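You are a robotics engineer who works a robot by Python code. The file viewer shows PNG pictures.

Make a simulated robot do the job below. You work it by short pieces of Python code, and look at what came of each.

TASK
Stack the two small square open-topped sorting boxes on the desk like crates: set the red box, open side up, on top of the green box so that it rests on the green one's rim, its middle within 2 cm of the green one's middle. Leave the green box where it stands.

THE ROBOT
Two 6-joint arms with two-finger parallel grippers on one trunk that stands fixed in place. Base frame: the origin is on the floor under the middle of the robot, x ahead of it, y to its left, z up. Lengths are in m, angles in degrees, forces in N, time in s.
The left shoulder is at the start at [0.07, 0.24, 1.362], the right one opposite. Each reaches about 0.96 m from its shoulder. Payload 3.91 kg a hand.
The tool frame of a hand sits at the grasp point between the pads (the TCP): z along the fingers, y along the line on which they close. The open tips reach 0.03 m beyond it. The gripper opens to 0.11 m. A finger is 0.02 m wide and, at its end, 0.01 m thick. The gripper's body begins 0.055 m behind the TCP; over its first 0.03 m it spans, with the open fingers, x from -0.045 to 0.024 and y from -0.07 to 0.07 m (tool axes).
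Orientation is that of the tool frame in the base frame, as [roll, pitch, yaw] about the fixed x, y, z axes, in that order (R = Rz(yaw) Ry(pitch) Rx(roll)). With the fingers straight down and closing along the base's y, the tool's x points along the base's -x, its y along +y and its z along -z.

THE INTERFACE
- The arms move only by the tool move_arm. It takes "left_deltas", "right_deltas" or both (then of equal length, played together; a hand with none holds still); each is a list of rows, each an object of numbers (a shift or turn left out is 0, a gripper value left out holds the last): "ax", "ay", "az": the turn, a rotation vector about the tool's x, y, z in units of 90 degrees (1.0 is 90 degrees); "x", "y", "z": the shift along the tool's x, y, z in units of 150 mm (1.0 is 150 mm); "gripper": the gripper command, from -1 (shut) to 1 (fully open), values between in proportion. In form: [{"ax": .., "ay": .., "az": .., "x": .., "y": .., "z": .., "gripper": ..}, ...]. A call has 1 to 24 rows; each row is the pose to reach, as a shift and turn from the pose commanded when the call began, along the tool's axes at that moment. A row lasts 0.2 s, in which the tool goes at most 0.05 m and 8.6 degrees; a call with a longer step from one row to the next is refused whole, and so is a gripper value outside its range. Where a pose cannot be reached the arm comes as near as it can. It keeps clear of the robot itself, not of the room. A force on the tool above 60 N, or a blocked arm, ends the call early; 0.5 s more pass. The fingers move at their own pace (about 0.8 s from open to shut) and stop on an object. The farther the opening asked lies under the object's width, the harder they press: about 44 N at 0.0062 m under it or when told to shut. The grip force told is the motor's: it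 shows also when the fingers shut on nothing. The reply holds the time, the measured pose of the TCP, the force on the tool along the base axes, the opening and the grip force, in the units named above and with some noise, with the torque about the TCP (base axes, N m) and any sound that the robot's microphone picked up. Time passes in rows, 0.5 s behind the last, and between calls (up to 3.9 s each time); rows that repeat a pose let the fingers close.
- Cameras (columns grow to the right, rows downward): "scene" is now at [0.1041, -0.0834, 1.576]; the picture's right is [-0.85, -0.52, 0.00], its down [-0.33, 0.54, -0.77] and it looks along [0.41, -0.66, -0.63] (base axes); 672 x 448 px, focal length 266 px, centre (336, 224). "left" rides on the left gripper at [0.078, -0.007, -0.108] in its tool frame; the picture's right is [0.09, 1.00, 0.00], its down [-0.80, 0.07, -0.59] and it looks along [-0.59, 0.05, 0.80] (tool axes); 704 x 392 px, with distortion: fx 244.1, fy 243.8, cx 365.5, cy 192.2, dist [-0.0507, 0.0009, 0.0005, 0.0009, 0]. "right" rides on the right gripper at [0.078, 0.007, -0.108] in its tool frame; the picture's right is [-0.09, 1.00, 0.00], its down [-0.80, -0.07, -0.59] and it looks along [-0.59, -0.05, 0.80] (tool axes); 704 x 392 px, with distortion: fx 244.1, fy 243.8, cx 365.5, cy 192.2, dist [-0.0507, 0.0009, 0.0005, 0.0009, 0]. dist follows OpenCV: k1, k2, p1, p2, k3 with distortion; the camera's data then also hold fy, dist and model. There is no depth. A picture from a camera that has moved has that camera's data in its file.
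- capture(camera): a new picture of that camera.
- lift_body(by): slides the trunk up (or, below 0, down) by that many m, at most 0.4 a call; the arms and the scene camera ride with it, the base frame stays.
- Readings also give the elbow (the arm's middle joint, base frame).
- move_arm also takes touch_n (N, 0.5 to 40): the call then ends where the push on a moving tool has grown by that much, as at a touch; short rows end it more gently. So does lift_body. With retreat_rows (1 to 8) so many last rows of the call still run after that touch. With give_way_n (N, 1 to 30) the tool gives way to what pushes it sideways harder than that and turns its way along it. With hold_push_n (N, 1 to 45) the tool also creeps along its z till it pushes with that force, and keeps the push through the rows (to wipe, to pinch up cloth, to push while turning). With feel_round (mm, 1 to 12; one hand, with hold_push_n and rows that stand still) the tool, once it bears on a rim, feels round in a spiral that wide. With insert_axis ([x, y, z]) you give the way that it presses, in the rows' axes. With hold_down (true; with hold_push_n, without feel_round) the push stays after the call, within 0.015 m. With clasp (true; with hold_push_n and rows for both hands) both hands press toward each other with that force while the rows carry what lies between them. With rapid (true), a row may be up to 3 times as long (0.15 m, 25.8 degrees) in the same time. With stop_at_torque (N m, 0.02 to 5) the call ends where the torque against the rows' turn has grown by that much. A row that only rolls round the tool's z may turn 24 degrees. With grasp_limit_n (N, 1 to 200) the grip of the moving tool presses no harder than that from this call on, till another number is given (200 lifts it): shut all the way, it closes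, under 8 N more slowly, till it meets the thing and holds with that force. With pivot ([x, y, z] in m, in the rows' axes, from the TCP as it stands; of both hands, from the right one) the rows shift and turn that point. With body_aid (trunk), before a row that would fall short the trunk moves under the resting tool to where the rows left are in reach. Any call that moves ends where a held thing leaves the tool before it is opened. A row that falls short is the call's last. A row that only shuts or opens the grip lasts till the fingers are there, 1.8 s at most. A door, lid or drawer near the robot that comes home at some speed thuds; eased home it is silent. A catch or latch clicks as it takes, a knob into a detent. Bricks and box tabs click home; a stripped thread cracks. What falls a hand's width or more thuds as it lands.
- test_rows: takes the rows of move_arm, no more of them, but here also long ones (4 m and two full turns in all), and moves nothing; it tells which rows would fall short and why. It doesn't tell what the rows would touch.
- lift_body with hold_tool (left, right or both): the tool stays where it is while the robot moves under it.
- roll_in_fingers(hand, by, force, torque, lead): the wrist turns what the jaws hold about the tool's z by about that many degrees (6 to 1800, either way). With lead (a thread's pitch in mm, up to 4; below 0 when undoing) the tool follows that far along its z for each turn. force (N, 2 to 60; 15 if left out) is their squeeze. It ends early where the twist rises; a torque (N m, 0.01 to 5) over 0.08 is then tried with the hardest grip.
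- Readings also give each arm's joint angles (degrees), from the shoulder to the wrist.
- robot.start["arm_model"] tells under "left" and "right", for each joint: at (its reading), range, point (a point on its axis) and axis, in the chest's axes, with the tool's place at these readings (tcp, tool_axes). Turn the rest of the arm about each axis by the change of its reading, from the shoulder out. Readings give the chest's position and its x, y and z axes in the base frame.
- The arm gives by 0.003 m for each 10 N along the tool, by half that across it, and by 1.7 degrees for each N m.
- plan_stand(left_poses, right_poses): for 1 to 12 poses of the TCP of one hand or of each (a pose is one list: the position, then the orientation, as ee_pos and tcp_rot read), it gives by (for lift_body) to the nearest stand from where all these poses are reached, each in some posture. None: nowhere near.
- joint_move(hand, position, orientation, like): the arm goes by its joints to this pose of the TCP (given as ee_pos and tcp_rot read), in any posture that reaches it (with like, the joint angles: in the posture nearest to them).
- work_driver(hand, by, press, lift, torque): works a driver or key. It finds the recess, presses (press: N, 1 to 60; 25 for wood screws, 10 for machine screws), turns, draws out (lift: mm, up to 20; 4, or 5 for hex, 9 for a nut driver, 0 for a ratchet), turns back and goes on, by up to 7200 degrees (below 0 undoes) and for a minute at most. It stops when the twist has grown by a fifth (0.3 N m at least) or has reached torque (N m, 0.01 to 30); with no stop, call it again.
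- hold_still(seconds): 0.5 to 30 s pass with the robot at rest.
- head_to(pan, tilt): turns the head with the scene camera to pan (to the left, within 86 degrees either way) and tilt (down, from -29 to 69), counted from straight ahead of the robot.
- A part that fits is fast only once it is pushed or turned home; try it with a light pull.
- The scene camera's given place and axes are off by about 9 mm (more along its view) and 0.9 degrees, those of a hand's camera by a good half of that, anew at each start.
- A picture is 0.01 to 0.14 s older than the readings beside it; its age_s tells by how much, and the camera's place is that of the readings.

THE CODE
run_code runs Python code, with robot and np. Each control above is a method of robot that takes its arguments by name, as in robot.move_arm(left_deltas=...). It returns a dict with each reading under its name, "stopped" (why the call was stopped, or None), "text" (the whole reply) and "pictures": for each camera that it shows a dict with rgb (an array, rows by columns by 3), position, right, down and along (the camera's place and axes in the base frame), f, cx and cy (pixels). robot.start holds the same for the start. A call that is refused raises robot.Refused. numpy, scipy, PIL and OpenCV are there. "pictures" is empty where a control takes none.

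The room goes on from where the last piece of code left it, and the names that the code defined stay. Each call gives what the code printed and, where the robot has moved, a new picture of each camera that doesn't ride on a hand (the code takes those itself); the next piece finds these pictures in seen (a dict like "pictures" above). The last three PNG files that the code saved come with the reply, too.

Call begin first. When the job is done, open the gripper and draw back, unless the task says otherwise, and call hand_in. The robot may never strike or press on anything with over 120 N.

Request:
begin()

```text
The code runs in /workdir/runs/start0.
time: 0.0
left_ee_pos: [0.7237, 0.2389, 0.9912]
left_tcp_rot: [179.9, -0.1, -179.9]
left_ft_force: [0.6, -0.3, -0.6]
left_moment: [0.0, 0.02, 0.01]
left_width: 0.1099
left_grip_force: 0.1
left_joint angles: [45.0, 0.0, 0.0, 63.7, 0.0, -108.6, 0.0]
left_elbow: [0.3755, 0.2402, 1.0857]
right_ee_pos: [0.2818, -0.414, 0.9597]
right_tcp_rot: [179.9, -0.1, -180.0]
right_ft_force: [-0.1, -0.2, -0.3]
right_moment: [0.0, 0.02, 0.02]
right_width: 0.1101
right_grip_force: 0.0
right_joint angles: [-38.0, 78.0, 0.0, 133.6, 54.8, -70.5, 45.7]
right_elbow: [0.032, -0.6412, 1.2815]
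trunk travel left (down, up): [-0.857, 0.083]
chest position: [0.0038, -0.0007, 1.3616]
chest axes: [[1.0, 0.0002, -0.0026], [-0.0002, 1.0, 0.0013], [0.0026, -0.0013, 1.0]]
head pan, tilt: [-58.4, 39.1]
at 0 s; pictures: scene
```

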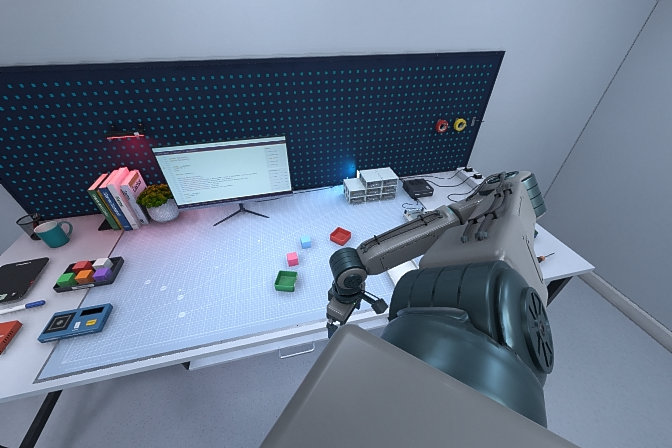

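```python
import numpy as np, cv2
from PIL import Image
print(robot.start.keys())
p=robot.start['pictures']['scene']
print({k:v for k,v in p.items() if k!='rgb'})
im=Image.fromarray(p['rgb']).crop((240,190,400,330)).resize((1120,980),Image.LANCZOS); im.save('z.png')
r=robot.capture(camera='right'); q=r['pictures']['right']; print({k:v for k,v in q.items() if k!='rgb'})
Image.fromarray(q['rgb']).save('r.png')
print(robot.start['arm_model'])
print(r['text'])
```

```text
dict_keys(['stopped', 'text', 'time', 'left_ee_pos', 'left_tcp_rot', 'left_ft_force', 'left_moment', 'left_width', 'left_grip_force', 'left_joint angles', 'left_elbow', 'right_ee_pos', 'right_tcp_rot', 'right_ft_force', 'right_moment', 'right_width', 'right_grip_force', 'right_joint angles', 'right_elbow', 'trunk travel left (down, up)', 'chest position', 'chest axes', 'head pan, tilt', 'pictures', 'arm_model'])
{'position': array([ 0.1041, -0.0834,  1.576 ]), 'right': array([-0.8516, -0.5242,  0.0015]), 'down': array([-0.3325,  0.5379, -0.7747]), 'along': array([ 0.4053, -0.6602, -0.6324]), 'f': 266.0, 'cx': 336.0, 'cy': 224.0, 'age_s': 0.114}
{'position': array([ 0.2031, -0.4077,  1.0686]), 'right': array([8.770e-02, 9.961e-01, 3.000e-04]), 'down': array([ 0.8024, -0.0709,  0.5925]), 'along': array([ 0.5902, -0.0517, -0.8055]), 'f': 244.1, 'cx': 365.5, 'cy': 192.2, 'fy': 243.8, 'dist': array([-0.0507,  0.0009,  0.0005,  0.0009,  0.    ]), 'model': 'radial', 'age_s': 0.109}
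{'left': {'at': [44.98, 0.04, 0.0, 63.73, 0.04, -108.62, -0.01], 'range': [[-66.0, 170.0], [-23.0, 147.0], [0.0, 0.0], [2.0, 144.0], [-164.0, 164.0], [-115.0, 115.0], [-172.0, 172.0]], 'point': [[0.0665, 0.1676, 0.0006], [0.0665, 0.2418, 0.0005], [0.1537, 0.2418, -0.0862], [0.3712, 0.2417, -0.2746], [0.4866, 0.2418, -0.2563], [0.7183, 0.2419, -0.1771], [0.7185, 0.2419, -0.2321]], 'axis': [[0.0, -1.0, 0.0013], [0.7056, 0.0009, 0.7086], [0.0, 0.0, 0.0], [0.0005, -1.0, 0.0008], [-0.9463, -0.0007, -0.3232], [0.0003, -1.0, 0.0015], [-0.0041, 0.0015, 1.0]], 'slides': [False, False, False, False, False, False, False], 'tcp': [0.7191, 0.2417, -0.3671], 'tool_axes': [[-1.0, 0.0, -0.0041], [0.0, 1.0, -0.0015], [0.0041, -0.0015, -1.0]]}, 'right': {'at': [-38.03, 78.0, 0.0, 133.58, 54.8, -70.49, 45.66], 'range': [[-66.0, 170.0], [-23.0, 147.0], [0.0, 0.0], [2.0, 144.0], [-164.0, 164.0], [-115.0, 115.0], [-172.0, 172.0]], 'point': [[0.0665, -0.164, 0.0011], [0.0665, -0.2382, 0.0012], [0.0508, -0.3586, -0.0188], [0.03, -0.6394, -0.0778], [0.115, -0.5759, -0.127], [0.2765, -0.4109, -0.2084], [0.2766, -0.411, -0.2634]], 'axis': [[0.0, -1.0, 0.0013], [-0.7892, 0.0008, 0.6141], [0.0, 0.0, 0.0], [0.6007, -0.2069, 0.7722], [0.6597, 0.6739, -0.3327], [0.7153, -0.6988, 0.0028], [0.003, -0.0009, -1.0]], 'slides': [False, False, False, False, False, False, False], 'tcp': [0.2771, -0.4111, -0.3984], 'tool_axes': [[-1.0, 0.0, -0.003], [0.0, 1.0, -0.0009], [0.003, -0.0009, -1.0]]}}
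taken
at 0 s; pictures: z.png, r.png
```

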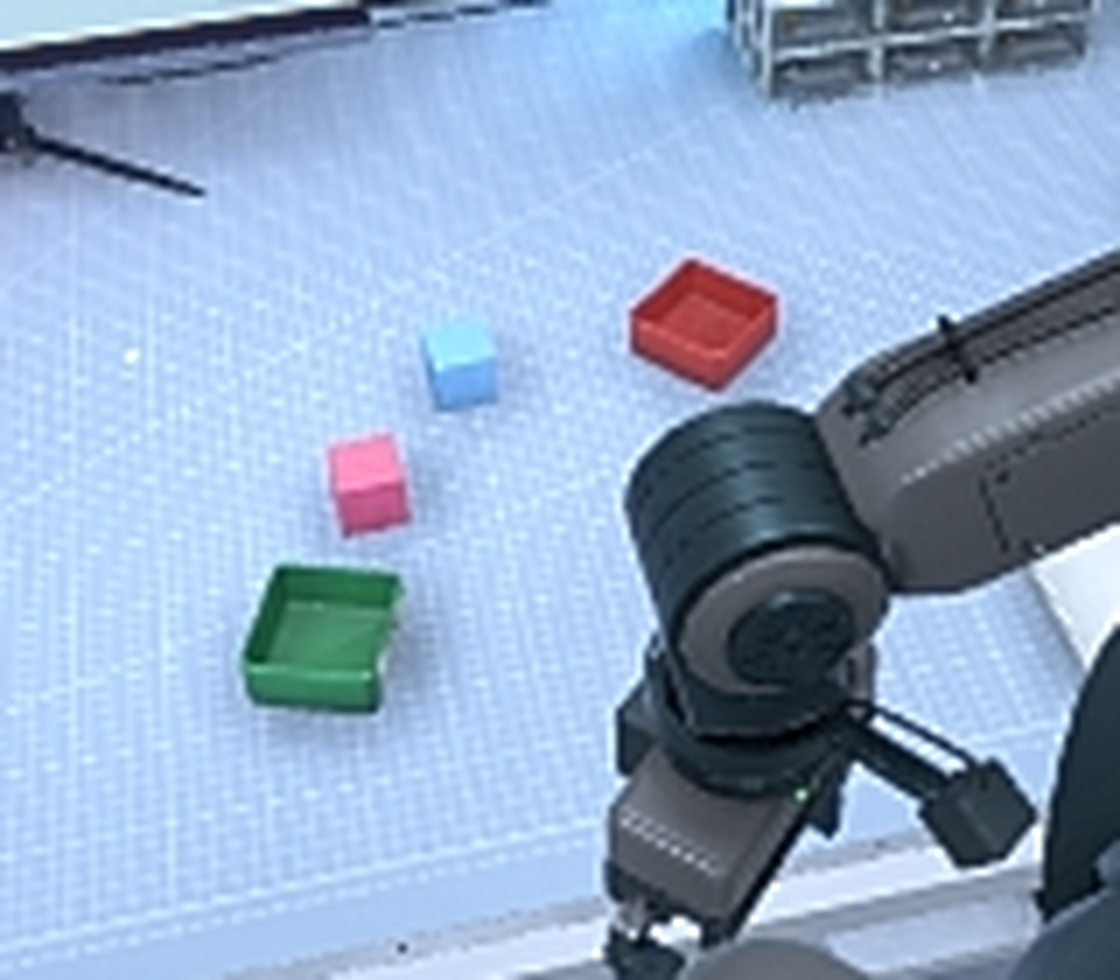

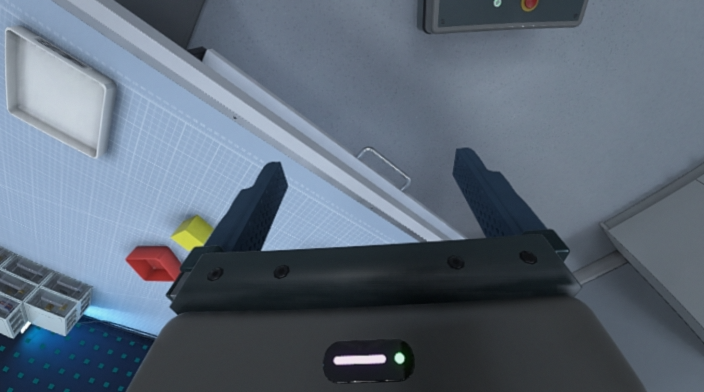

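```python
from scipy.spatial.transform import Rotation as Rot
def ray(p,uv):
    u,v=uv
    if 'dist' in p:
        K=np.array([[p['f'],0,p['cx']],[0,p['fy'],p['cy']],[0,0,1.]])
        x,y=cv2.undistortPointsIter(np.array([[[u,v]]],float),K,np.array(p['dist'],float),None,None,(cv2.TERM_CRITERIA_COUNT|cv2.TERM_CRITERIA_EPS,50,1e-9))[0,0]
    else:
        x=(u-p['cx'])/p['f']; y=(v-p['cy'])/p['f']
    d=np.array(p['along'])+x*np.array(p['right'])+y*np.array(p['down'])
    return np.array(p['position']),d/np.linalg.norm(d)
def proj(p,P):
    P=np.atleast_2d(P)-np.array(p['position'])
    c=np.stack([P@p['right'],P@p['down'],P@p['along']],1)
    if 'dist' in p:
        K=np.array([[p['f'],0,p['cx']],[0,p['fy'],p['cy']],[0,0,1.]])
        return cv2.projectPoints(c,np.zeros(3),np.zeros(3),K,np.array(p['dist'],float))[0][:,0]
    return c[:,:2]/c[:,2:]*p['f']+[p['cx'],p['cy']]
def tri(*obs):
    A=np.zeros((3,3));b=np.zeros(3);rs=[]
    for p,uv in obs:
        o,d=ray(p,uv);M=np.eye(3)-np.outer(d,d);A+=M;b+=M@o;rs.append((o,M))
    X=np.linalg.solve(A,b)
    return X,[round(float(np.linalg.norm(M@(X-o))),4) for o,M in rs]
def onz(p,uv,z):
    o,d=ray(p,uv);return o+d*(z-o[2])/d[2]
np.set_printoptions(precision=4,suppress=True)
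s0=p; r0=q
print(tri((s0,(340.5,235)),(r0,(153,264))))
print(tri((s0,(297,350)),(r0,(385,165))))
for z in (0.72,0.75,0.78):
    print(z,[onz(s0,uv,z) for uv in [(340.5,236),(286,281),(292.5,259),(305.5,242)]])
    print(onz(r0,(153,264),z),onz(r0,(193,233),z))
```

```text
(array([ 0.5545, -0.8605,  0.7804]), [0.0026, 0.0026])
(array([ 0.4521, -0.3903,  0.6417]), [0.0004, 0.0004])
0.72 [array([ 0.5863, -0.9105,  0.72  ]), array([ 0.6337, -0.5618,  0.72  ]), array([ 0.6877, -0.6704,  0.72  ]), array([ 0.7045, -0.7878,  0.72  ])]
[ 0.6272 -0.9591  0.72  ] [ 0.5322 -0.7988  0.72  ]
0.75 [array([ 0.5694, -0.8815,  0.75  ]), array([ 0.6151, -0.5451,  0.75  ]), array([ 0.6672, -0.6498,  0.75  ]), array([ 0.6834, -0.7631,  0.75  ])]
[ 0.5907 -0.9117  0.75  ] [ 0.5039 -0.7652  0.75  ]
0.78 [array([ 0.5525, -0.8525,  0.78  ]), array([ 0.5966, -0.5283,  0.78  ]), array([ 0.6468, -0.6292,  0.78  ]), array([ 0.6624, -0.7384,  0.78  ])]
[ 0.5542 -0.8642  0.78  ] [ 0.4756 -0.7315  0.78  ]
at 0 s; pictures: none, as the robot has not moved
```

```python
for uv in [(0,400),(190,358),(595,268),(478,172),(240,212),(370,200),(90,275)]:
    print(uv,onz(s0,uv,0.76))
r=robot.head_to(pan=0,tilt=45); print(r['text'])
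Image.fromarray(robot.capture(camera='scene')['pictures']['scene']['rgb']).save('a.png')
Image.fromarray(robot.capture(camera='left')['pictures']['left']['rgb']).save('l.png')
r=robot.head_to(pan=-50,tilt=42)
```

```text
(0, 400) [1.0013 0.1712 0.76  ]
(190, 358) [ 0.6664 -0.1643  0.76  ]
(595, 268) [-0.4107 -1.2461  0.76  ]
(478, 172) [ 0.1308 -1.8597  0.76  ]
(240, 212) [ 1.097  -0.7592  0.76  ]
(370, 200) [ 0.5778 -1.2091  0.76  ]
(90, 275) [ 1.2818 -0.1588  0.76  ]
time: 1.7
left_ee_pos: [0.7238, 0.2386, 0.9907]
left_tcp_rot: [179.9, -0.1, -179.9]
left_ft_force: [-0.3, 0.1, -0.5]
left_moment: [0.01, 0.0, 0.0]
left_width: 0.1099
left_grip_force: 0.0
left_joint angles: [45.0, 0.0, 0.0, 63.6, 0.0, -108.6, 0.0]
left_elbow: [0.3755, 0.2402, 1.0857]
right_ee_pos: [0.2819, -0.4141, 0.9599]
right_tcp_rot: [179.8, -0.2, -180.0]
right_ft_force: [-0.1, 0.2, -0.1]
right_moment: [-0.02, -0.04, -0.02]
right_width: 0.1101
right_grip_force: 0.1
right_joint angles: [-38.0, 78.1, 0.0, 133.5, 55.0, -70.4, 45.6]
right_elbow: [0.0354, -0.6418, 1.2816]
trunk travel left (down, up): [-0.857, 0.083]
chest position: [0.0039, -0.0007, 1.3616]
chest axes: [[1.0, 0.0, -0.0026], [0.0, 1.0, 0.0013], [0.0026, -0.0013, 1.0]]
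head pan, tilt: [0.0, 45.0]
at 3 s; pictures: scene, a.png, l.png
```

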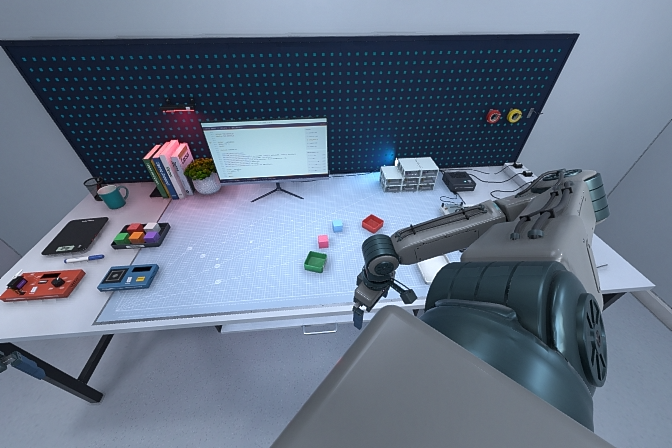

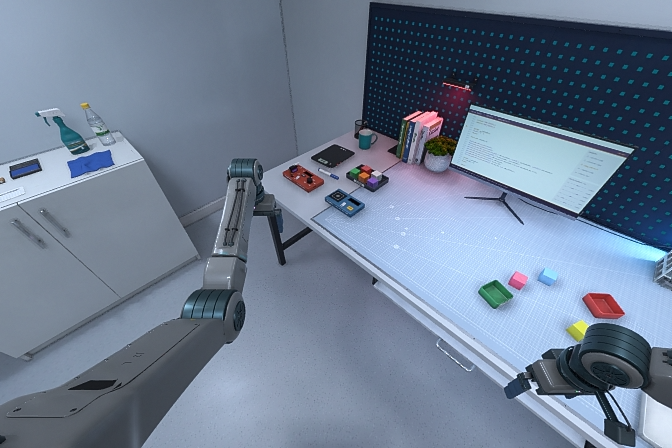

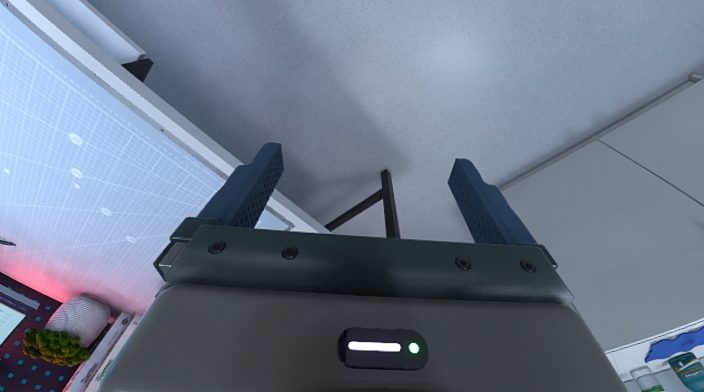

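```python
s1=np.array(Image.open('a.png'))
def Rm(rpy): return Rot.from_euler('xyz',rpy,degrees=True).as_matrix()
def rpy(R): return Rot.from_matrix(R).as_euler('xyz',degrees=True)
def tool(yaw,lean=0):
    # yaw: base direction of the tool's -x (fingers down). lean>0: fingers point toward that direction
    return Rot.from_euler('z',yaw,degrees=True).as_matrix()@Rot.from_euler('y',-lean,degrees=True).as_matrix()@np.diag([-1,1,-1.])
cur={'p':np.array([0.2818,-0.414,0.9597]),'R':tool(0)}
def rows_to(P,R,p0=None,R0=None,step=0.035,astep=6.5,grip=None,n=None):
    p0=cur['p'] if p0 is None else p0; R0=cur['R'] if R0 is None else R0
    d=R0.T@(np.array(P)-p0); rv=Rot.from_matrix(R0.T@R).as_rotvec(degrees=True)
    n=n or int(max(1,np.ceil(np.linalg.norm(d)/step),np.ceil(np.linalg.norm(rv)/astep)))
    rows=[]
    for i in range(1,n+1):
        t=i/n
        row=dict(zip(['x','y','z','ax','ay','az'],[float(v) for v in list(d*t/0.15)+list(rv*t/90)]))
        if grip is not None: row['gripper']=grip
        rows.append(row)
    return rows
def show(r):
    print('stop',r['stopped'],'p',np.array(r['right_ee_pos']),'rot',r['right_tcp_rot'],'F',r['right_ft_force'],'M',r['right_moment'],'w',r['right_width'],'g',r['right_grip_force'],'\n  q',r['right_joint angles'],'elb',r['right_elbow'],'chest',r['chest position'])
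def go(P,R,step=0.035,astep=6.5,grip=None,**kw):
    rows=rows_to(P,R,step=step,astep=astep,grip=grip)
    assert len(rows)<=24,len(rows)
    r=robot.move_arm(right_deltas=rows,**kw)
    if r['stopped'] is None and np.linalg.norm(np.array(r['right_ee_pos'])-P)<0.005:
        cur['p']=np.array(P,float);cur['R']=R
    else:
        cur['p']=np.array(r['right_ee_pos']);cur['R']=Rm(r['right_tcp_rot']); print(r['text'])
    show(r); return r
def cap(c='right',name=None):
    p=robot.capture(camera=c)['pictures'][c]
    if name: Image.fromarray(p['rgb']).resize((p['rgb'].shape[1]*2,p['rgb'].shape[0]*2),Image.LANCZOS).save(name)
    return p
# rough corners
for nm,c in [('red',[(693,260),(778,295),(718,350),(631,315)]),('green',[(275,565),(404,572),(380,672),(243,662)])]:
    C=np.array([onz(s0,(240+u/7-.5,190+v/7-.5),0.79) for u,v in c]); print(nm,C,C.mean(0))
    E=np.roll(C,-1,0)-C; print(np.linalg.norm(E,axis=1),np.degrees(np.arctan2(E[:,1],E[:,0])))
for yaw in (-45,):
  for lean in (0,15,25,35):
    print(yaw,lean,robot.plan_stand(right_poses=[[0.555,-0.86,0.79]+list(rpy(tool(yaw,lean))),[0.555,-0.86,0.88]+list(rpy(tool(yaw,lean))),[0.6,-0.53,0.82]+list(rpy(tool(yaw,lean)))])['text'])
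print(robot.test_rows(right_deltas=rows_to([0.52,-0.56,0.96],tool(-45,0)))['text'])
```

```text
red [[ 0.5879 -0.8936  0.79  ]
 [ 0.523  -0.8922  0.79  ]
 [ 0.5293 -0.8268  0.79  ]
 [ 0.5931 -0.826   0.79  ]] [ 0.5583 -0.8597  0.79  ]
[0.0649 0.0657 0.0639 0.0678] [178.8119  84.5305   0.7173 -94.4341]
green [[ 0.6477 -0.5484  0.79  ]
 [ 0.5843 -0.5818  0.79  ]
 [ 0.553  -0.5217  0.79  ]
 [ 0.6179 -0.4892  0.79  ]] [ 0.6007 -0.5353  0.79  ]
[0.0717 0.0677 0.0726 0.0664] [-152.3133  117.5103   26.5948  -63.3187]
-45 0 by: None
-45 15 by: None
-45 25 by: -0.3
-45 35 by: -0.3
every row is in reach
at 3 s; pictures: scene
```

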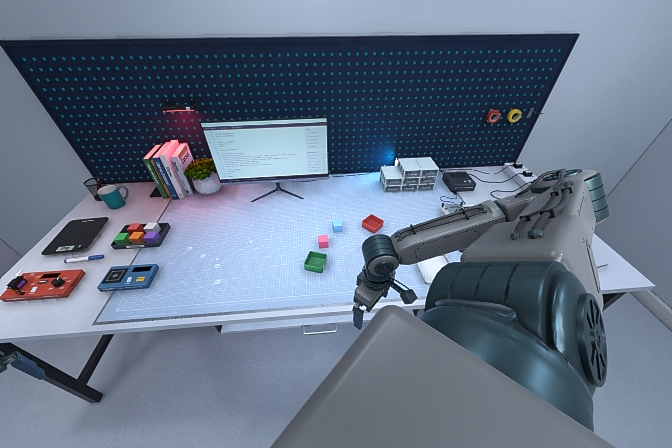

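```python
r=go([0.55,-0.52,0.96],tool(-45,0))
g1=cap('right','g1.png')
```

```text
stop None p [ 0.5521 -0.5182  0.9614] rot [180.0, -0.2, 135.0] F [0.0, -0.1, 0.3] M [-0.01, 0.02, 0.01] w 0.1101 g 0.2 
  q [20.0, 37.7, 0.0, 86.3, 37.1, -106.9, 42.6] elb [0.1983, -0.4914, 1.0616] chest [0.0052, -0.0008, 1.3616]
at 6 s; pictures: scene, g1.png
```

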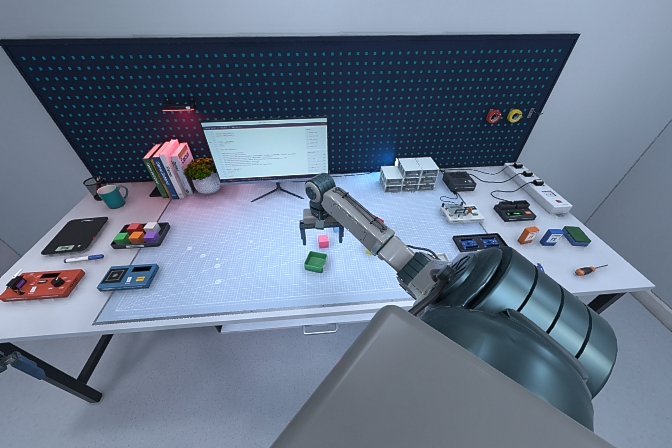

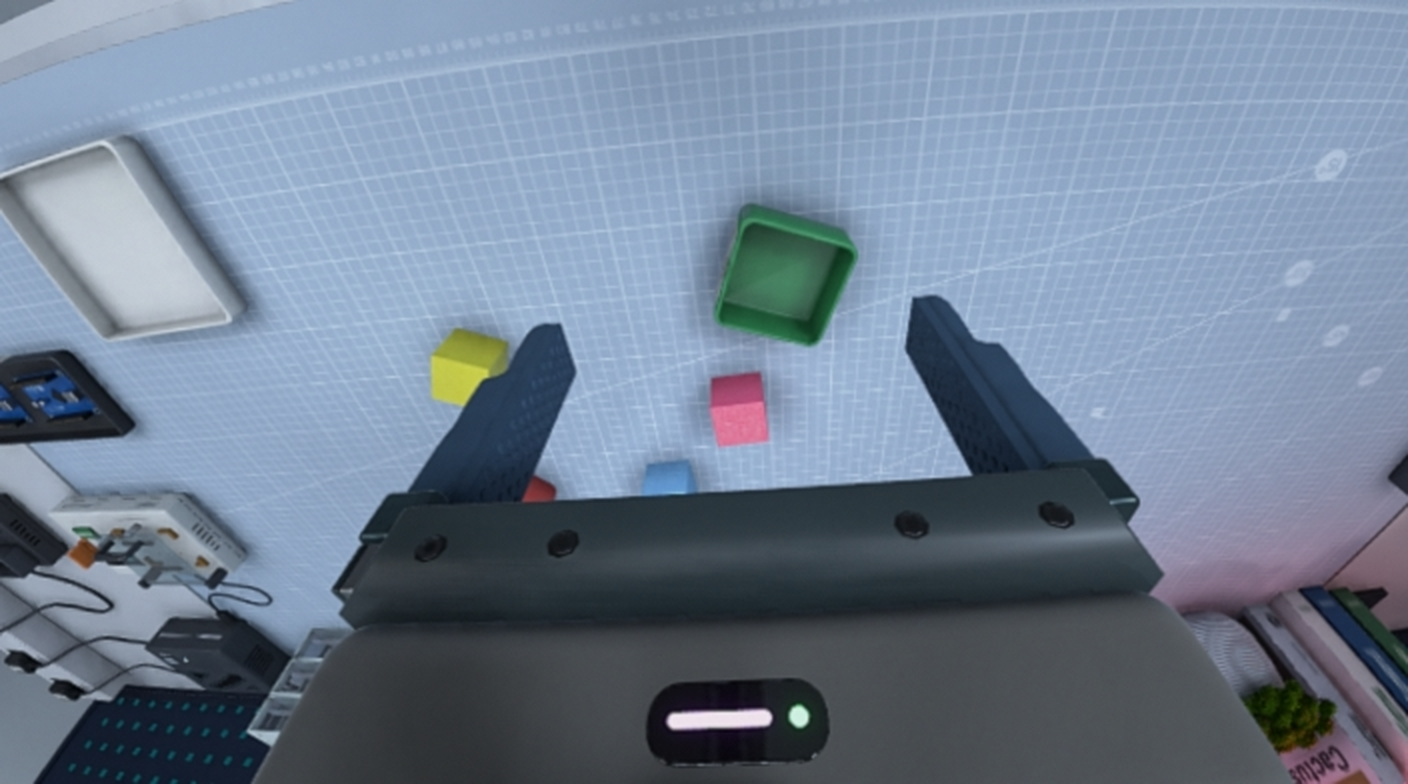

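```python
from scipy.optimize import least_squares
AM=robot.start['arm_model']['right']
def fk(q,chest):
    pts=np.array(AM['point']+[AM['tcp']],float);ax=np.array(AM['axis'],float);R=np.array(AM['tool_axes']).T
    for i in range(7):
        if i==2: continue
        Q=Rot.from_rotvec(ax[i]/np.linalg.norm(ax[i])*np.radians(q[i]-AM['at'][i])).as_matrix()
        pts[i+1:]=(pts[i+1:]-pts[i])@Q.T+pts[i]; ax[i+1:]=ax[i+1:]@Q.T; R=Q@R
    return pts+chest,R
def ik(P,R,cz,q0):
    ch=np.array([0.005,0,cz]);idx=[0,1,3,4,5,6];rg=np.array(AM['range'])[idx]
    def f(x):
        q=np.zeros(7);q[idx]=x;pts,RR=fk(q,ch)
        return np.r_[(pts[-1]-P)*10,Rot.from_matrix(RR@R.T).as_rotvec()]
    s=least_squares(f,np.clip(np.array(q0,float)[idx],rg[:,0]+.1,rg[:,1]-.1),bounds=(rg[:,0],rg[:,1]));q=np.zeros(7);q[idx]=s.x
    return q.round(1),round(float(np.linalg.norm(s.fun)),4),fk(q,ch)[0][3].round(3),fk(q,ch)[0][5].round(3)
q0=r['right_joint angles']
print(fk(q0,np.array(r['chest position'])))
for cz in (1.2,1.15,1.1,1.06):
  for lean in (20,25,30,35):
    print(cz,lean,'red',ik([0.558,-0.86,0.79],tool(-91,lean),cz,q0),'\n     green',ik([0.60,-0.535,0.82],tool(-63,lean),cz,q0))
r=robot.lift_body(by=-0.08); show(r); cur['p']=cur['p']+[0,0,-0.08]
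g2=cap('right','g2.png')
```

```text
(array([[ 0.0717, -0.1648,  1.3627],
       [ 0.0717, -0.239 ,  1.3628],
       [ 0.1052, -0.3144,  1.2715],
       [ 0.2022, -0.4902,  1.0655],
       [ 0.3164, -0.5069,  1.0843],
       [ 0.5501, -0.5164,  1.1567],
       [ 0.5503, -0.5163,  1.1017],
       [ 0.5511, -0.5162,  0.9667]]), array([[-0.708 ,  0.7062,  0.0054],
       [ 0.7062,  0.708 ,  0.0011],
       [-0.003 ,  0.0046, -1.    ]]))
1.2 20 red (array([ 60. ,  45.9,   0. ,   6. ,   6.2, -60.2,  49.2]), 0.0251, array([ 0.329, -0.533,  1.077]), array([ 0.555, -0.792,  0.968])) 
     green (array([ 23.1,  31.9,   0. ,  86.5,  13.5, -99.9,  56.4]), 0.0, array([ 0.227, -0.455,  0.89 ]), array([ 0.571, -0.477,  0.999]))
1.2 25 red (array([ 51.9,  45.5,   0. ,  17.7,   6.2, -64.2,  53.7]), 0.0, array([ 0.311, -0.531,  1.041]), array([ 0.559, -0.78 ,  0.962])) 
     green (array([ 21.6,  30.8,   0. ,  88.6,   8.5, -97.7,  56.7]), 0.0, array([ 0.221, -0.449,  0.882]), array([ 0.564, -0.463,  0.992]))
1.2 30 red (array([ 46. ,  45.2,   0. ,  26. ,   4.4, -65.3,  58.1]), 0.0, array([ 0.294, -0.529,  1.016]), array([ 0.56 , -0.765,  0.955])) 
     green (array([ 20.1,  29.7,   0. ,  90.3,   3.2, -95.4,  57.1]), 0.0, array([ 0.214, -0.442,  0.874]), array([ 0.557, -0.45 ,  0.985]))
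1.2 35 red (array([ 42.2,  44.7,   0. ,  31. ,   0.9, -65. ,  62.2]), 0.0, array([ 0.283, -0.527,  1.   ]), array([ 0.56 , -0.751,  0.946])) 
     green (array([ 18.7,  28.4,   0. ,  91.8,  -2.2, -92.8,  57.5]), 0.0, array([ 0.207, -0.434,  0.867]), array([ 0.551, -0.438,  0.976]))
1.15 20 red (array([ 53.2,  48. ,   0. ,  23.3,  11.1, -74. ,  50.4]), 0.0, array([ 0.303, -0.543,  1.004]), array([ 0.559, -0.795,  0.969])) 
     green (array([  26.1,   33.7,    0. ,   90. ,   15.3, -106. ,   56.3]), 0.0, array([ 0.24 , -0.466,  0.854]), array([ 0.571, -0.477,  0.999]))
1.15 25 red (array([ 47.6,  47.9,   0. ,  30.9,   9.9, -74.4,  54.3]), 0.0, array([ 0.288, -0.543,  0.982]), array([ 0.559, -0.78 ,  0.962])) 
     green (array([  24.5,   32.7,    0. ,   92.2,   10.3, -103.9,   56.2]), 0.0, array([ 0.234, -0.46 ,  0.846]), array([ 0.564, -0.463,  0.992]))
1.15 30 red (array([ 43.6,  47.6,   0. ,  36.1,   7.3, -73.9,  57.8]), 0.0, array([ 0.277, -0.541,  0.966]), array([ 0.56 , -0.765,  0.955])) 
     green (array([  23. ,   31.6,    0. ,   94.1,    5. , -101.7,   56.1]), 0.0, array([ 0.227, -0.454,  0.838]), array([ 0.557, -0.45 ,  0.985]))
1.15 35 red (array([ 40.5,  47.2,   0. ,  40. ,   3.8, -72.9,  61.1]), 0.0, array([ 0.268, -0.539,  0.953]), array([ 0.56 , -0.751,  0.946])) 
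     green (array([ 21.5,  30.4,   0. ,  95.7,  -0.4, -99.1,  56. ]), 0.0, array([ 0.221, -0.446,  0.83 ]), array([ 0.551, -0.438,  0.976]))
1.1 20 red (array([ 52.3,  50. ,   0. ,  31.6,  12.6, -81.9,  50.6]), 0.0, array([ 0.293, -0.552,  0.957]), array([ 0.559, -0.795,  0.969])) 
     green (array([  29.9,   35.2,    0. ,   92.5,   16.6, -112. ,   55.8]), 0.0, array([ 0.256, -0.475,  0.821]), array([ 0.571, -0.477,  0.999]))
1.1 25 red (array([ 47.7,  49.9,   0. ,  37.6,  11.1, -81.4,  53.8]), 0.0, array([ 0.281, -0.552,  0.939]), array([ 0.559, -0.78 ,  0.962])) 
     green (array([  28.3,   34.2,    0. ,   94.8,   11.7, -110. ,   55.3]), 0.0, array([ 0.251, -0.469,  0.813]), array([ 0.564, -0.463,  0.992]))
1.1 30 red (array([ 44.1,  49.7,   0. ,  42.2,   8.6, -80.4,  56.8]), 0.0, array([ 0.271, -0.551,  0.926]), array([ 0.56 , -0.765,  0.955])) 
     green (array([  26.8,   33.2,    0. ,   96.8,    6.5, -107.7,   54.8]), 0.0, array([ 0.245, -0.463,  0.805]), array([ 0.557, -0.45 ,  0.985]))
1.1 35 red (array([ 41.1,  49.4,   0. ,  45.8,   5.3, -79.3,  59.6]), 0.0, array([ 0.262, -0.55 ,  0.914]), array([ 0.56 , -0.751,  0.946])) 
     green (array([  25.2,   32. ,    0. ,   98.6,    1.2, -105.2,   54.4]), 0.0, array([ 0.238, -0.456,  0.796]), array([ 0.551, -0.438,  0.976]))
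1.06 20 red (array([ 53.7,  51.1,   0. ,  35.4,  12.4, -86.8,  50.1]), 0.0, array([ 0.291, -0.558,  0.926]), array([ 0.559, -0.795,  0.969])) 
     green (array([  32.6,   36.7,    0. ,   94.6,   18.6, -115. ,   55.8]), 0.0297, array([ 0.266, -0.484,  0.796]), array([ 0.565, -0.478,  0.997]))
1.06 25 red (array([ 49.4,  51.2,   0. ,  41. ,  11. , -86.1,  52.9]), 0.0, array([ 0.28 , -0.558,  0.91 ]), array([ 0.559, -0.78 ,  0.962])) 
     green (array([  31.9,   35.1,    0. ,   96.1,   12.3, -114.6,   54.2]), 0.0, array([ 0.267, -0.475,  0.788]), array([ 0.564, -0.463,  0.992]))
1.06 30 red (array([ 45.8,  51.1,   0. ,  45.4,   8.7, -85. ,  55.6]), 0.0, array([ 0.271, -0.557,  0.897]), array([ 0.56 , -0.765,  0.955])) 
     green (array([  30.4,   34.1,    0. ,   98.3,    7.2, -112.4,   53.4]), 0.0, array([ 0.261, -0.469,  0.779]), array([ 0.557, -0.45 ,  0.985]))
1.06 35 red (array([ 42.7,  50.8,   0. ,  49. ,   5.7, -83.7,  58.1]), 0.0, array([ 0.262, -0.556,  0.886]), array([ 0.56 , -0.751,  0.946])) 
     green (array([  28.8,   33.1,    0. ,  100.2,    2. , -109.9,   52.7]), 0.0, array([ 0.255, -0.462,  0.77 ]), array([ 0.551, -0.438,  0.976]))
stop None p [ 0.5519 -0.5179  0.882 ] rot [179.9, -0.1, 135.1] F [-0.2, 0.3, -0.1] M [0.0, -0.03, -0.01] w 0.1101 g 0.0 
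  q [20.1, 37.7, 0.0, 86.3, 37.0, -106.9, 42.5] elb [0.1991, -0.4953, 0.9854] chest [0.0032, -0.0013, 1.2823]
at 7 s; pictures: scene, g2.png
```

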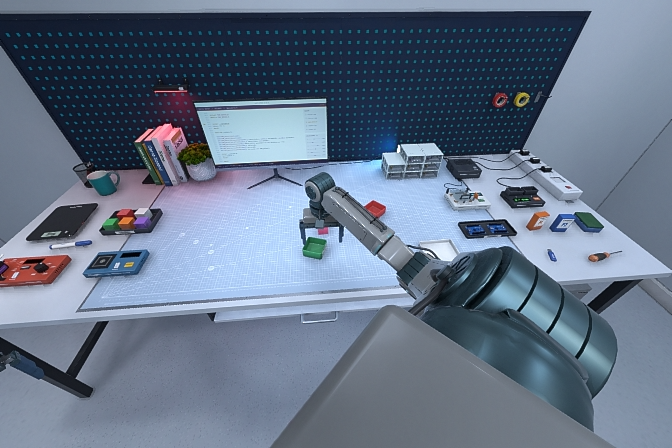

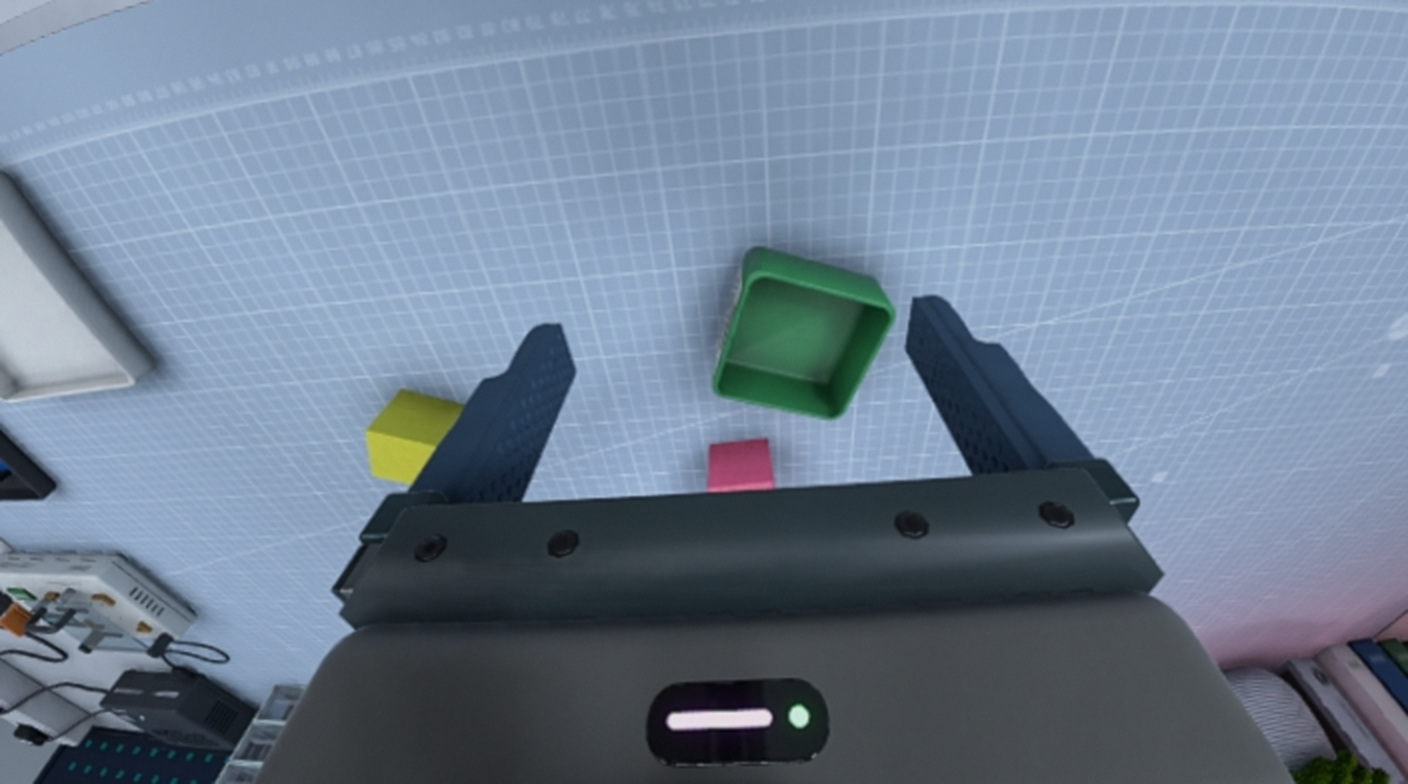

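```python
r=go([0.612,-0.56,0.88],tool(-63,0)); g3=cap('right','g3.png')
r=go([0.60,-0.535,0.885],tool(-120,0)); g4=cap('right','g4.png')
r=go([0.58,-0.50,0.88],tool(-63,25)); g5=cap('right','g5.png')
```

```text
stop None p [ 0.6124 -0.5569  0.8817] rot [179.8, -0.1, 117.0] F [0.2, 0.1, -0.7] M [-0.01, -0.04, -0.01] w 0.1101 g 0.0 
  q [31.7, 34.5, 0.0, 69.1, 29.9, -103.8, 51.0] elb [0.2653, -0.4712, 1.0078] chest [0.0033, -0.0023, 1.2807]
stop None p [ 0.6012 -0.5313  0.8858] rot [179.9, 0.0, 60.0] F [-0.8, 0.1, -0.5] M [0.0, 0.01, 0.0] w 0.1101 g 0.0 
  q [29.0, 33.9, 0.0, 75.3, 30.5, -106.2, 111.4] elb [0.2507, -0.4687, 0.9962] chest [0.0032, -0.0023, 1.2807]
stop None p [ 0.5805 -0.4981  0.8826] rot [-179.8, 25.0, 117.2] F [-0.1, 0.1, -0.6] M [0.01, 0.0, 0.0] w 0.1101 g 0.1 
  q [17.6, 27.4, 0.0, 94.6, 5.2, -99.6, 58.8] elb [0.1989, -0.4274, 0.9423] chest [0.0028, -0.0019, 1.2807]
at 14 s; pictures: scene, g3.png, g4.png, g5.png
```

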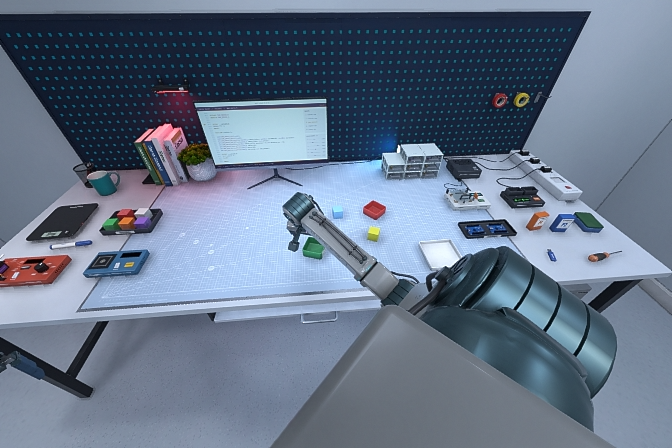

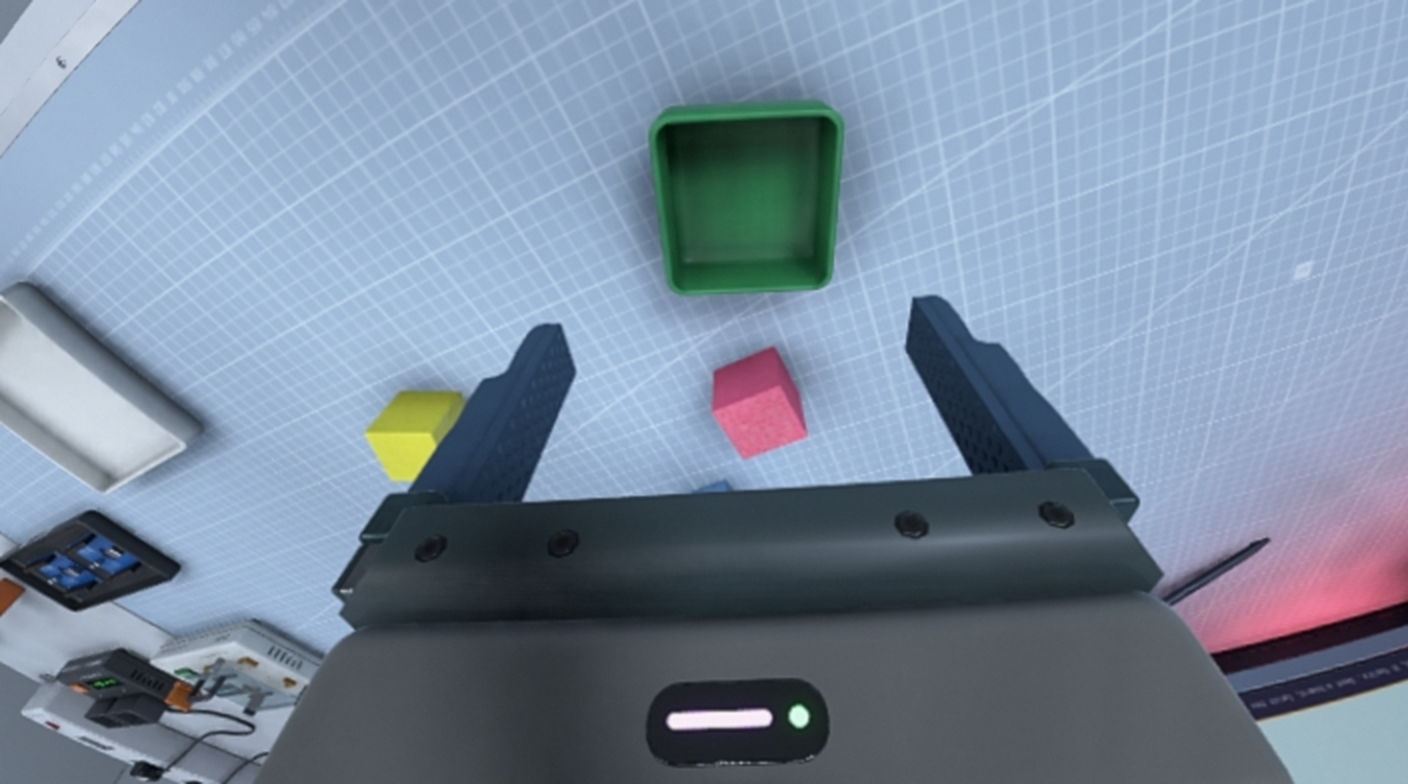

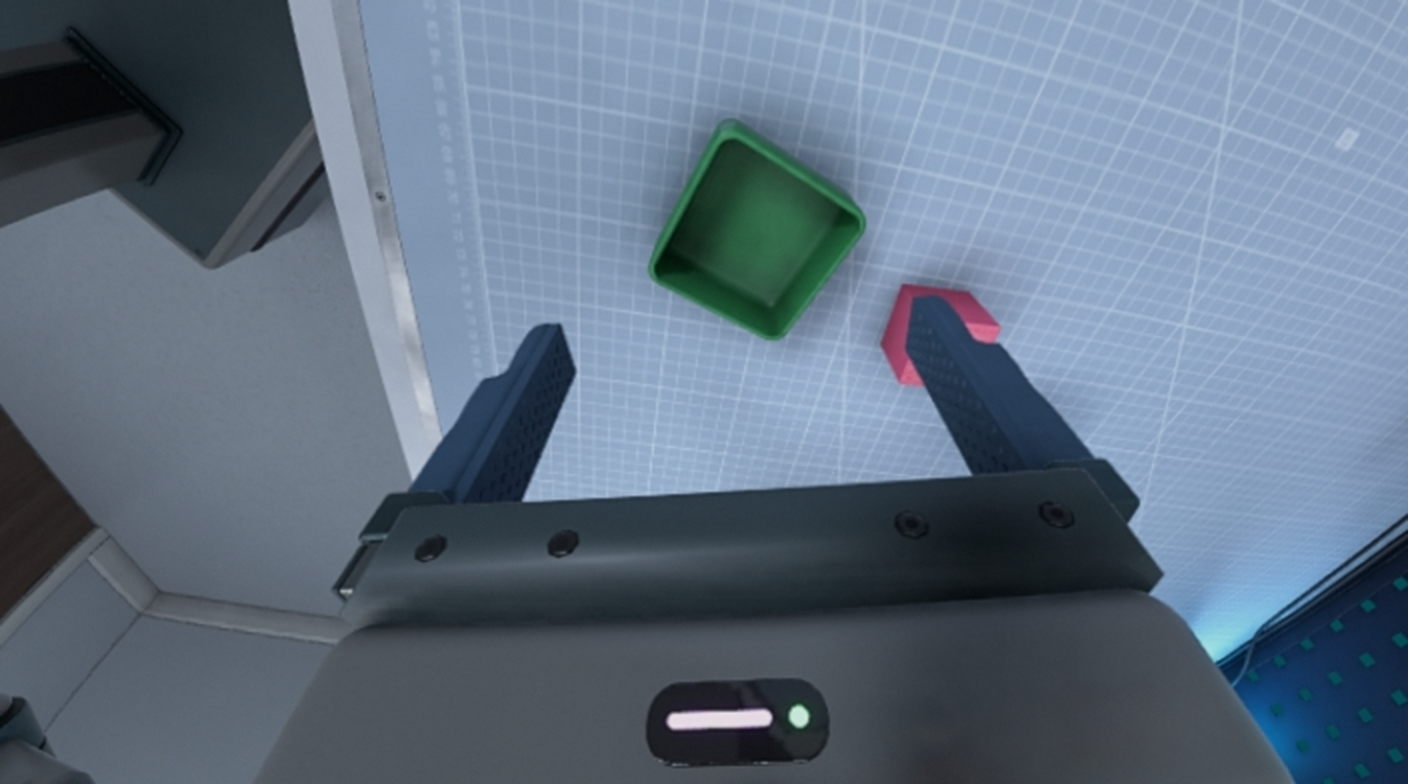

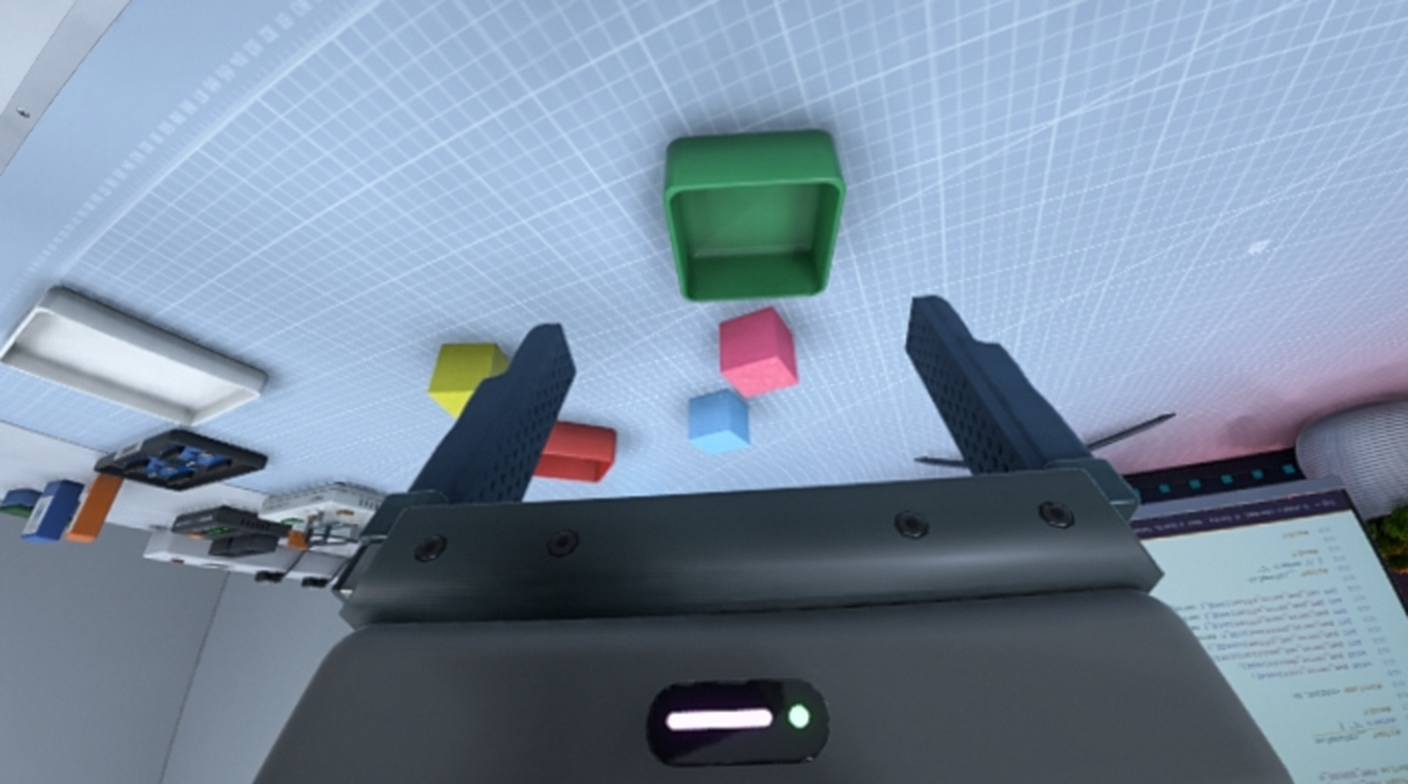

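```python
def sync(r):
    cur['p']=np.array(r['right_ee_pos']);cur['R']=Rm(r['right_tcp_rot'])
def go(P,R,step=0.035,astep=6.5,grip=None,extra=0,**kw):
    rows=rows_to(P,R,step=step,astep=astep,grip=grip); rows+= [rows[-1]]*extra
    assert len(rows)<=24,len(rows)
    r=robot.move_arm(right_deltas=rows,**kw); sync(r)
    if r['stopped'] is not None or np.linalg.norm(cur['p']-P)>0.005 or 'sound' in r['text'] or 'heard' in r['text']: print(r['text'])
    show(r); return r
sync(r)
r=go([0.56,-0.70,0.98],tool(-75,25))
r=robot.lift_body(by=-0.11); sync(r); show(r)
h1=cap('right','h1.png')
print(robot.test_rows(right_deltas=rows_to([0.558,-0.82,0.87],tool(-91,25)))['text'])
```

```text
stop None p [ 0.56   -0.6953  0.9808] rot [-179.9, 24.9, 104.9] F [0.1, 0.4, 0.3] M [-0.01, 0.0, -0.01] w 0.1101 g 0.1 
  q [24.0, 51.1, 0.0, 81.4, 25.3, -97.8, 62.6] elb [0.1926, -0.5583, 1.0532] chest [0.003, -0.0027, 1.2806]
stop None p [ 0.5584 -0.695   0.8725] rot [180.0, 24.9, 104.9] F [0.2, -0.6, 0.1] M [0.0, 0.0, -0.03] w 0.1101 g 0.1 
  q [24.1, 51.0, 0.0, 81.3, 25.2, -97.8, 62.5] elb [0.1915, -0.5617, 0.9444] chest [0.0034, -0.0017, 1.1729]
every row is in reach
at 18 s; pictures: scene, h1.png
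```

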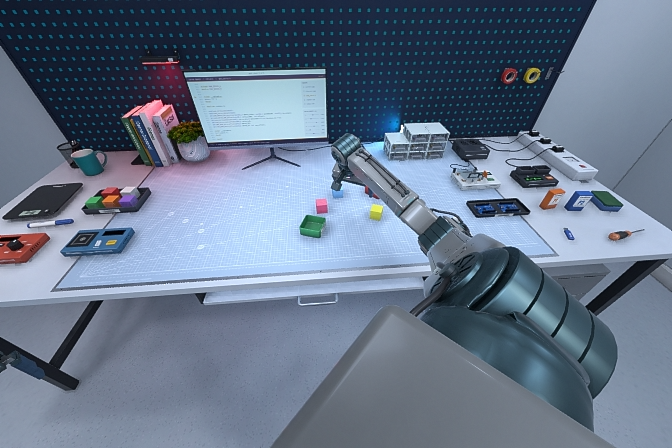

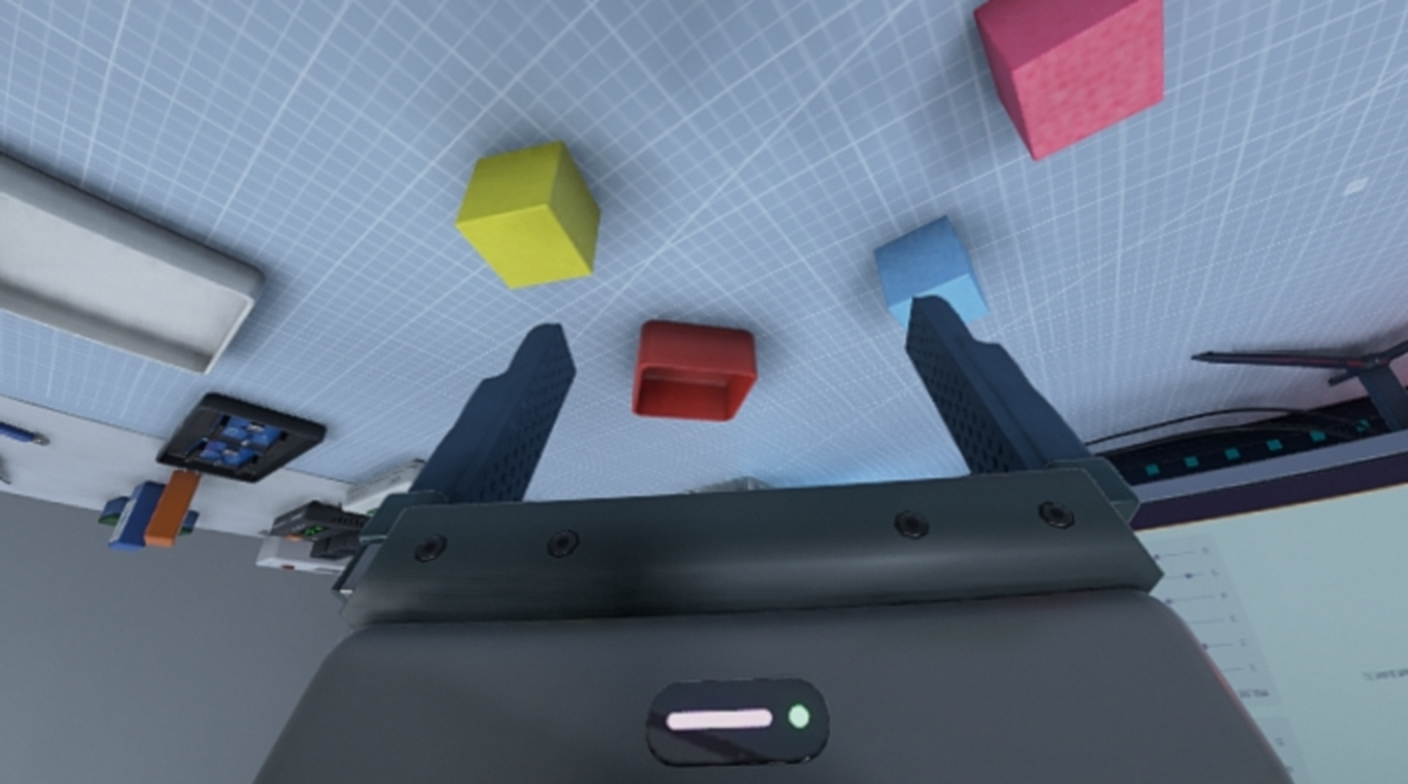

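```python
r=go([0.53,-0.83,0.88],tool(-55,22)); h2=cap('right','h2.png')
r=go([0.558,-0.845,0.865],tool(-90,25)); h3=cap('right','h3.png')
```

```text
stop None p [ 0.533  -0.8303  0.8793] rot [179.8, 21.9, 124.8] F [-0.7, -0.1, 0.1] M [-0.01, -0.02, -0.03] w 0.1101 g 0.0 
  q [26.2, 61.7, 0.0, 60.9, 42.9, -80.9, 29.3] elb [0.1743, -0.6025, 1.0049] chest [0.0043, -0.0016, 1.1732]
stop None p [ 0.5554 -0.8438  0.8643] rot [179.9, 24.9, 90.0] F [0.2, -0.1, 0.3] M [0.0, -0.05, 0.01] w 0.1101 g 0.0 
  q [42.1, 51.1, 0.0, 46.8, 15.2, -85.7, 56.3] elb [0.2587, -0.5586, 0.9951] chest [0.0044, -0.0015, 1.1732]
at 21 s; pictures: scene, h2.png, h3.png
```

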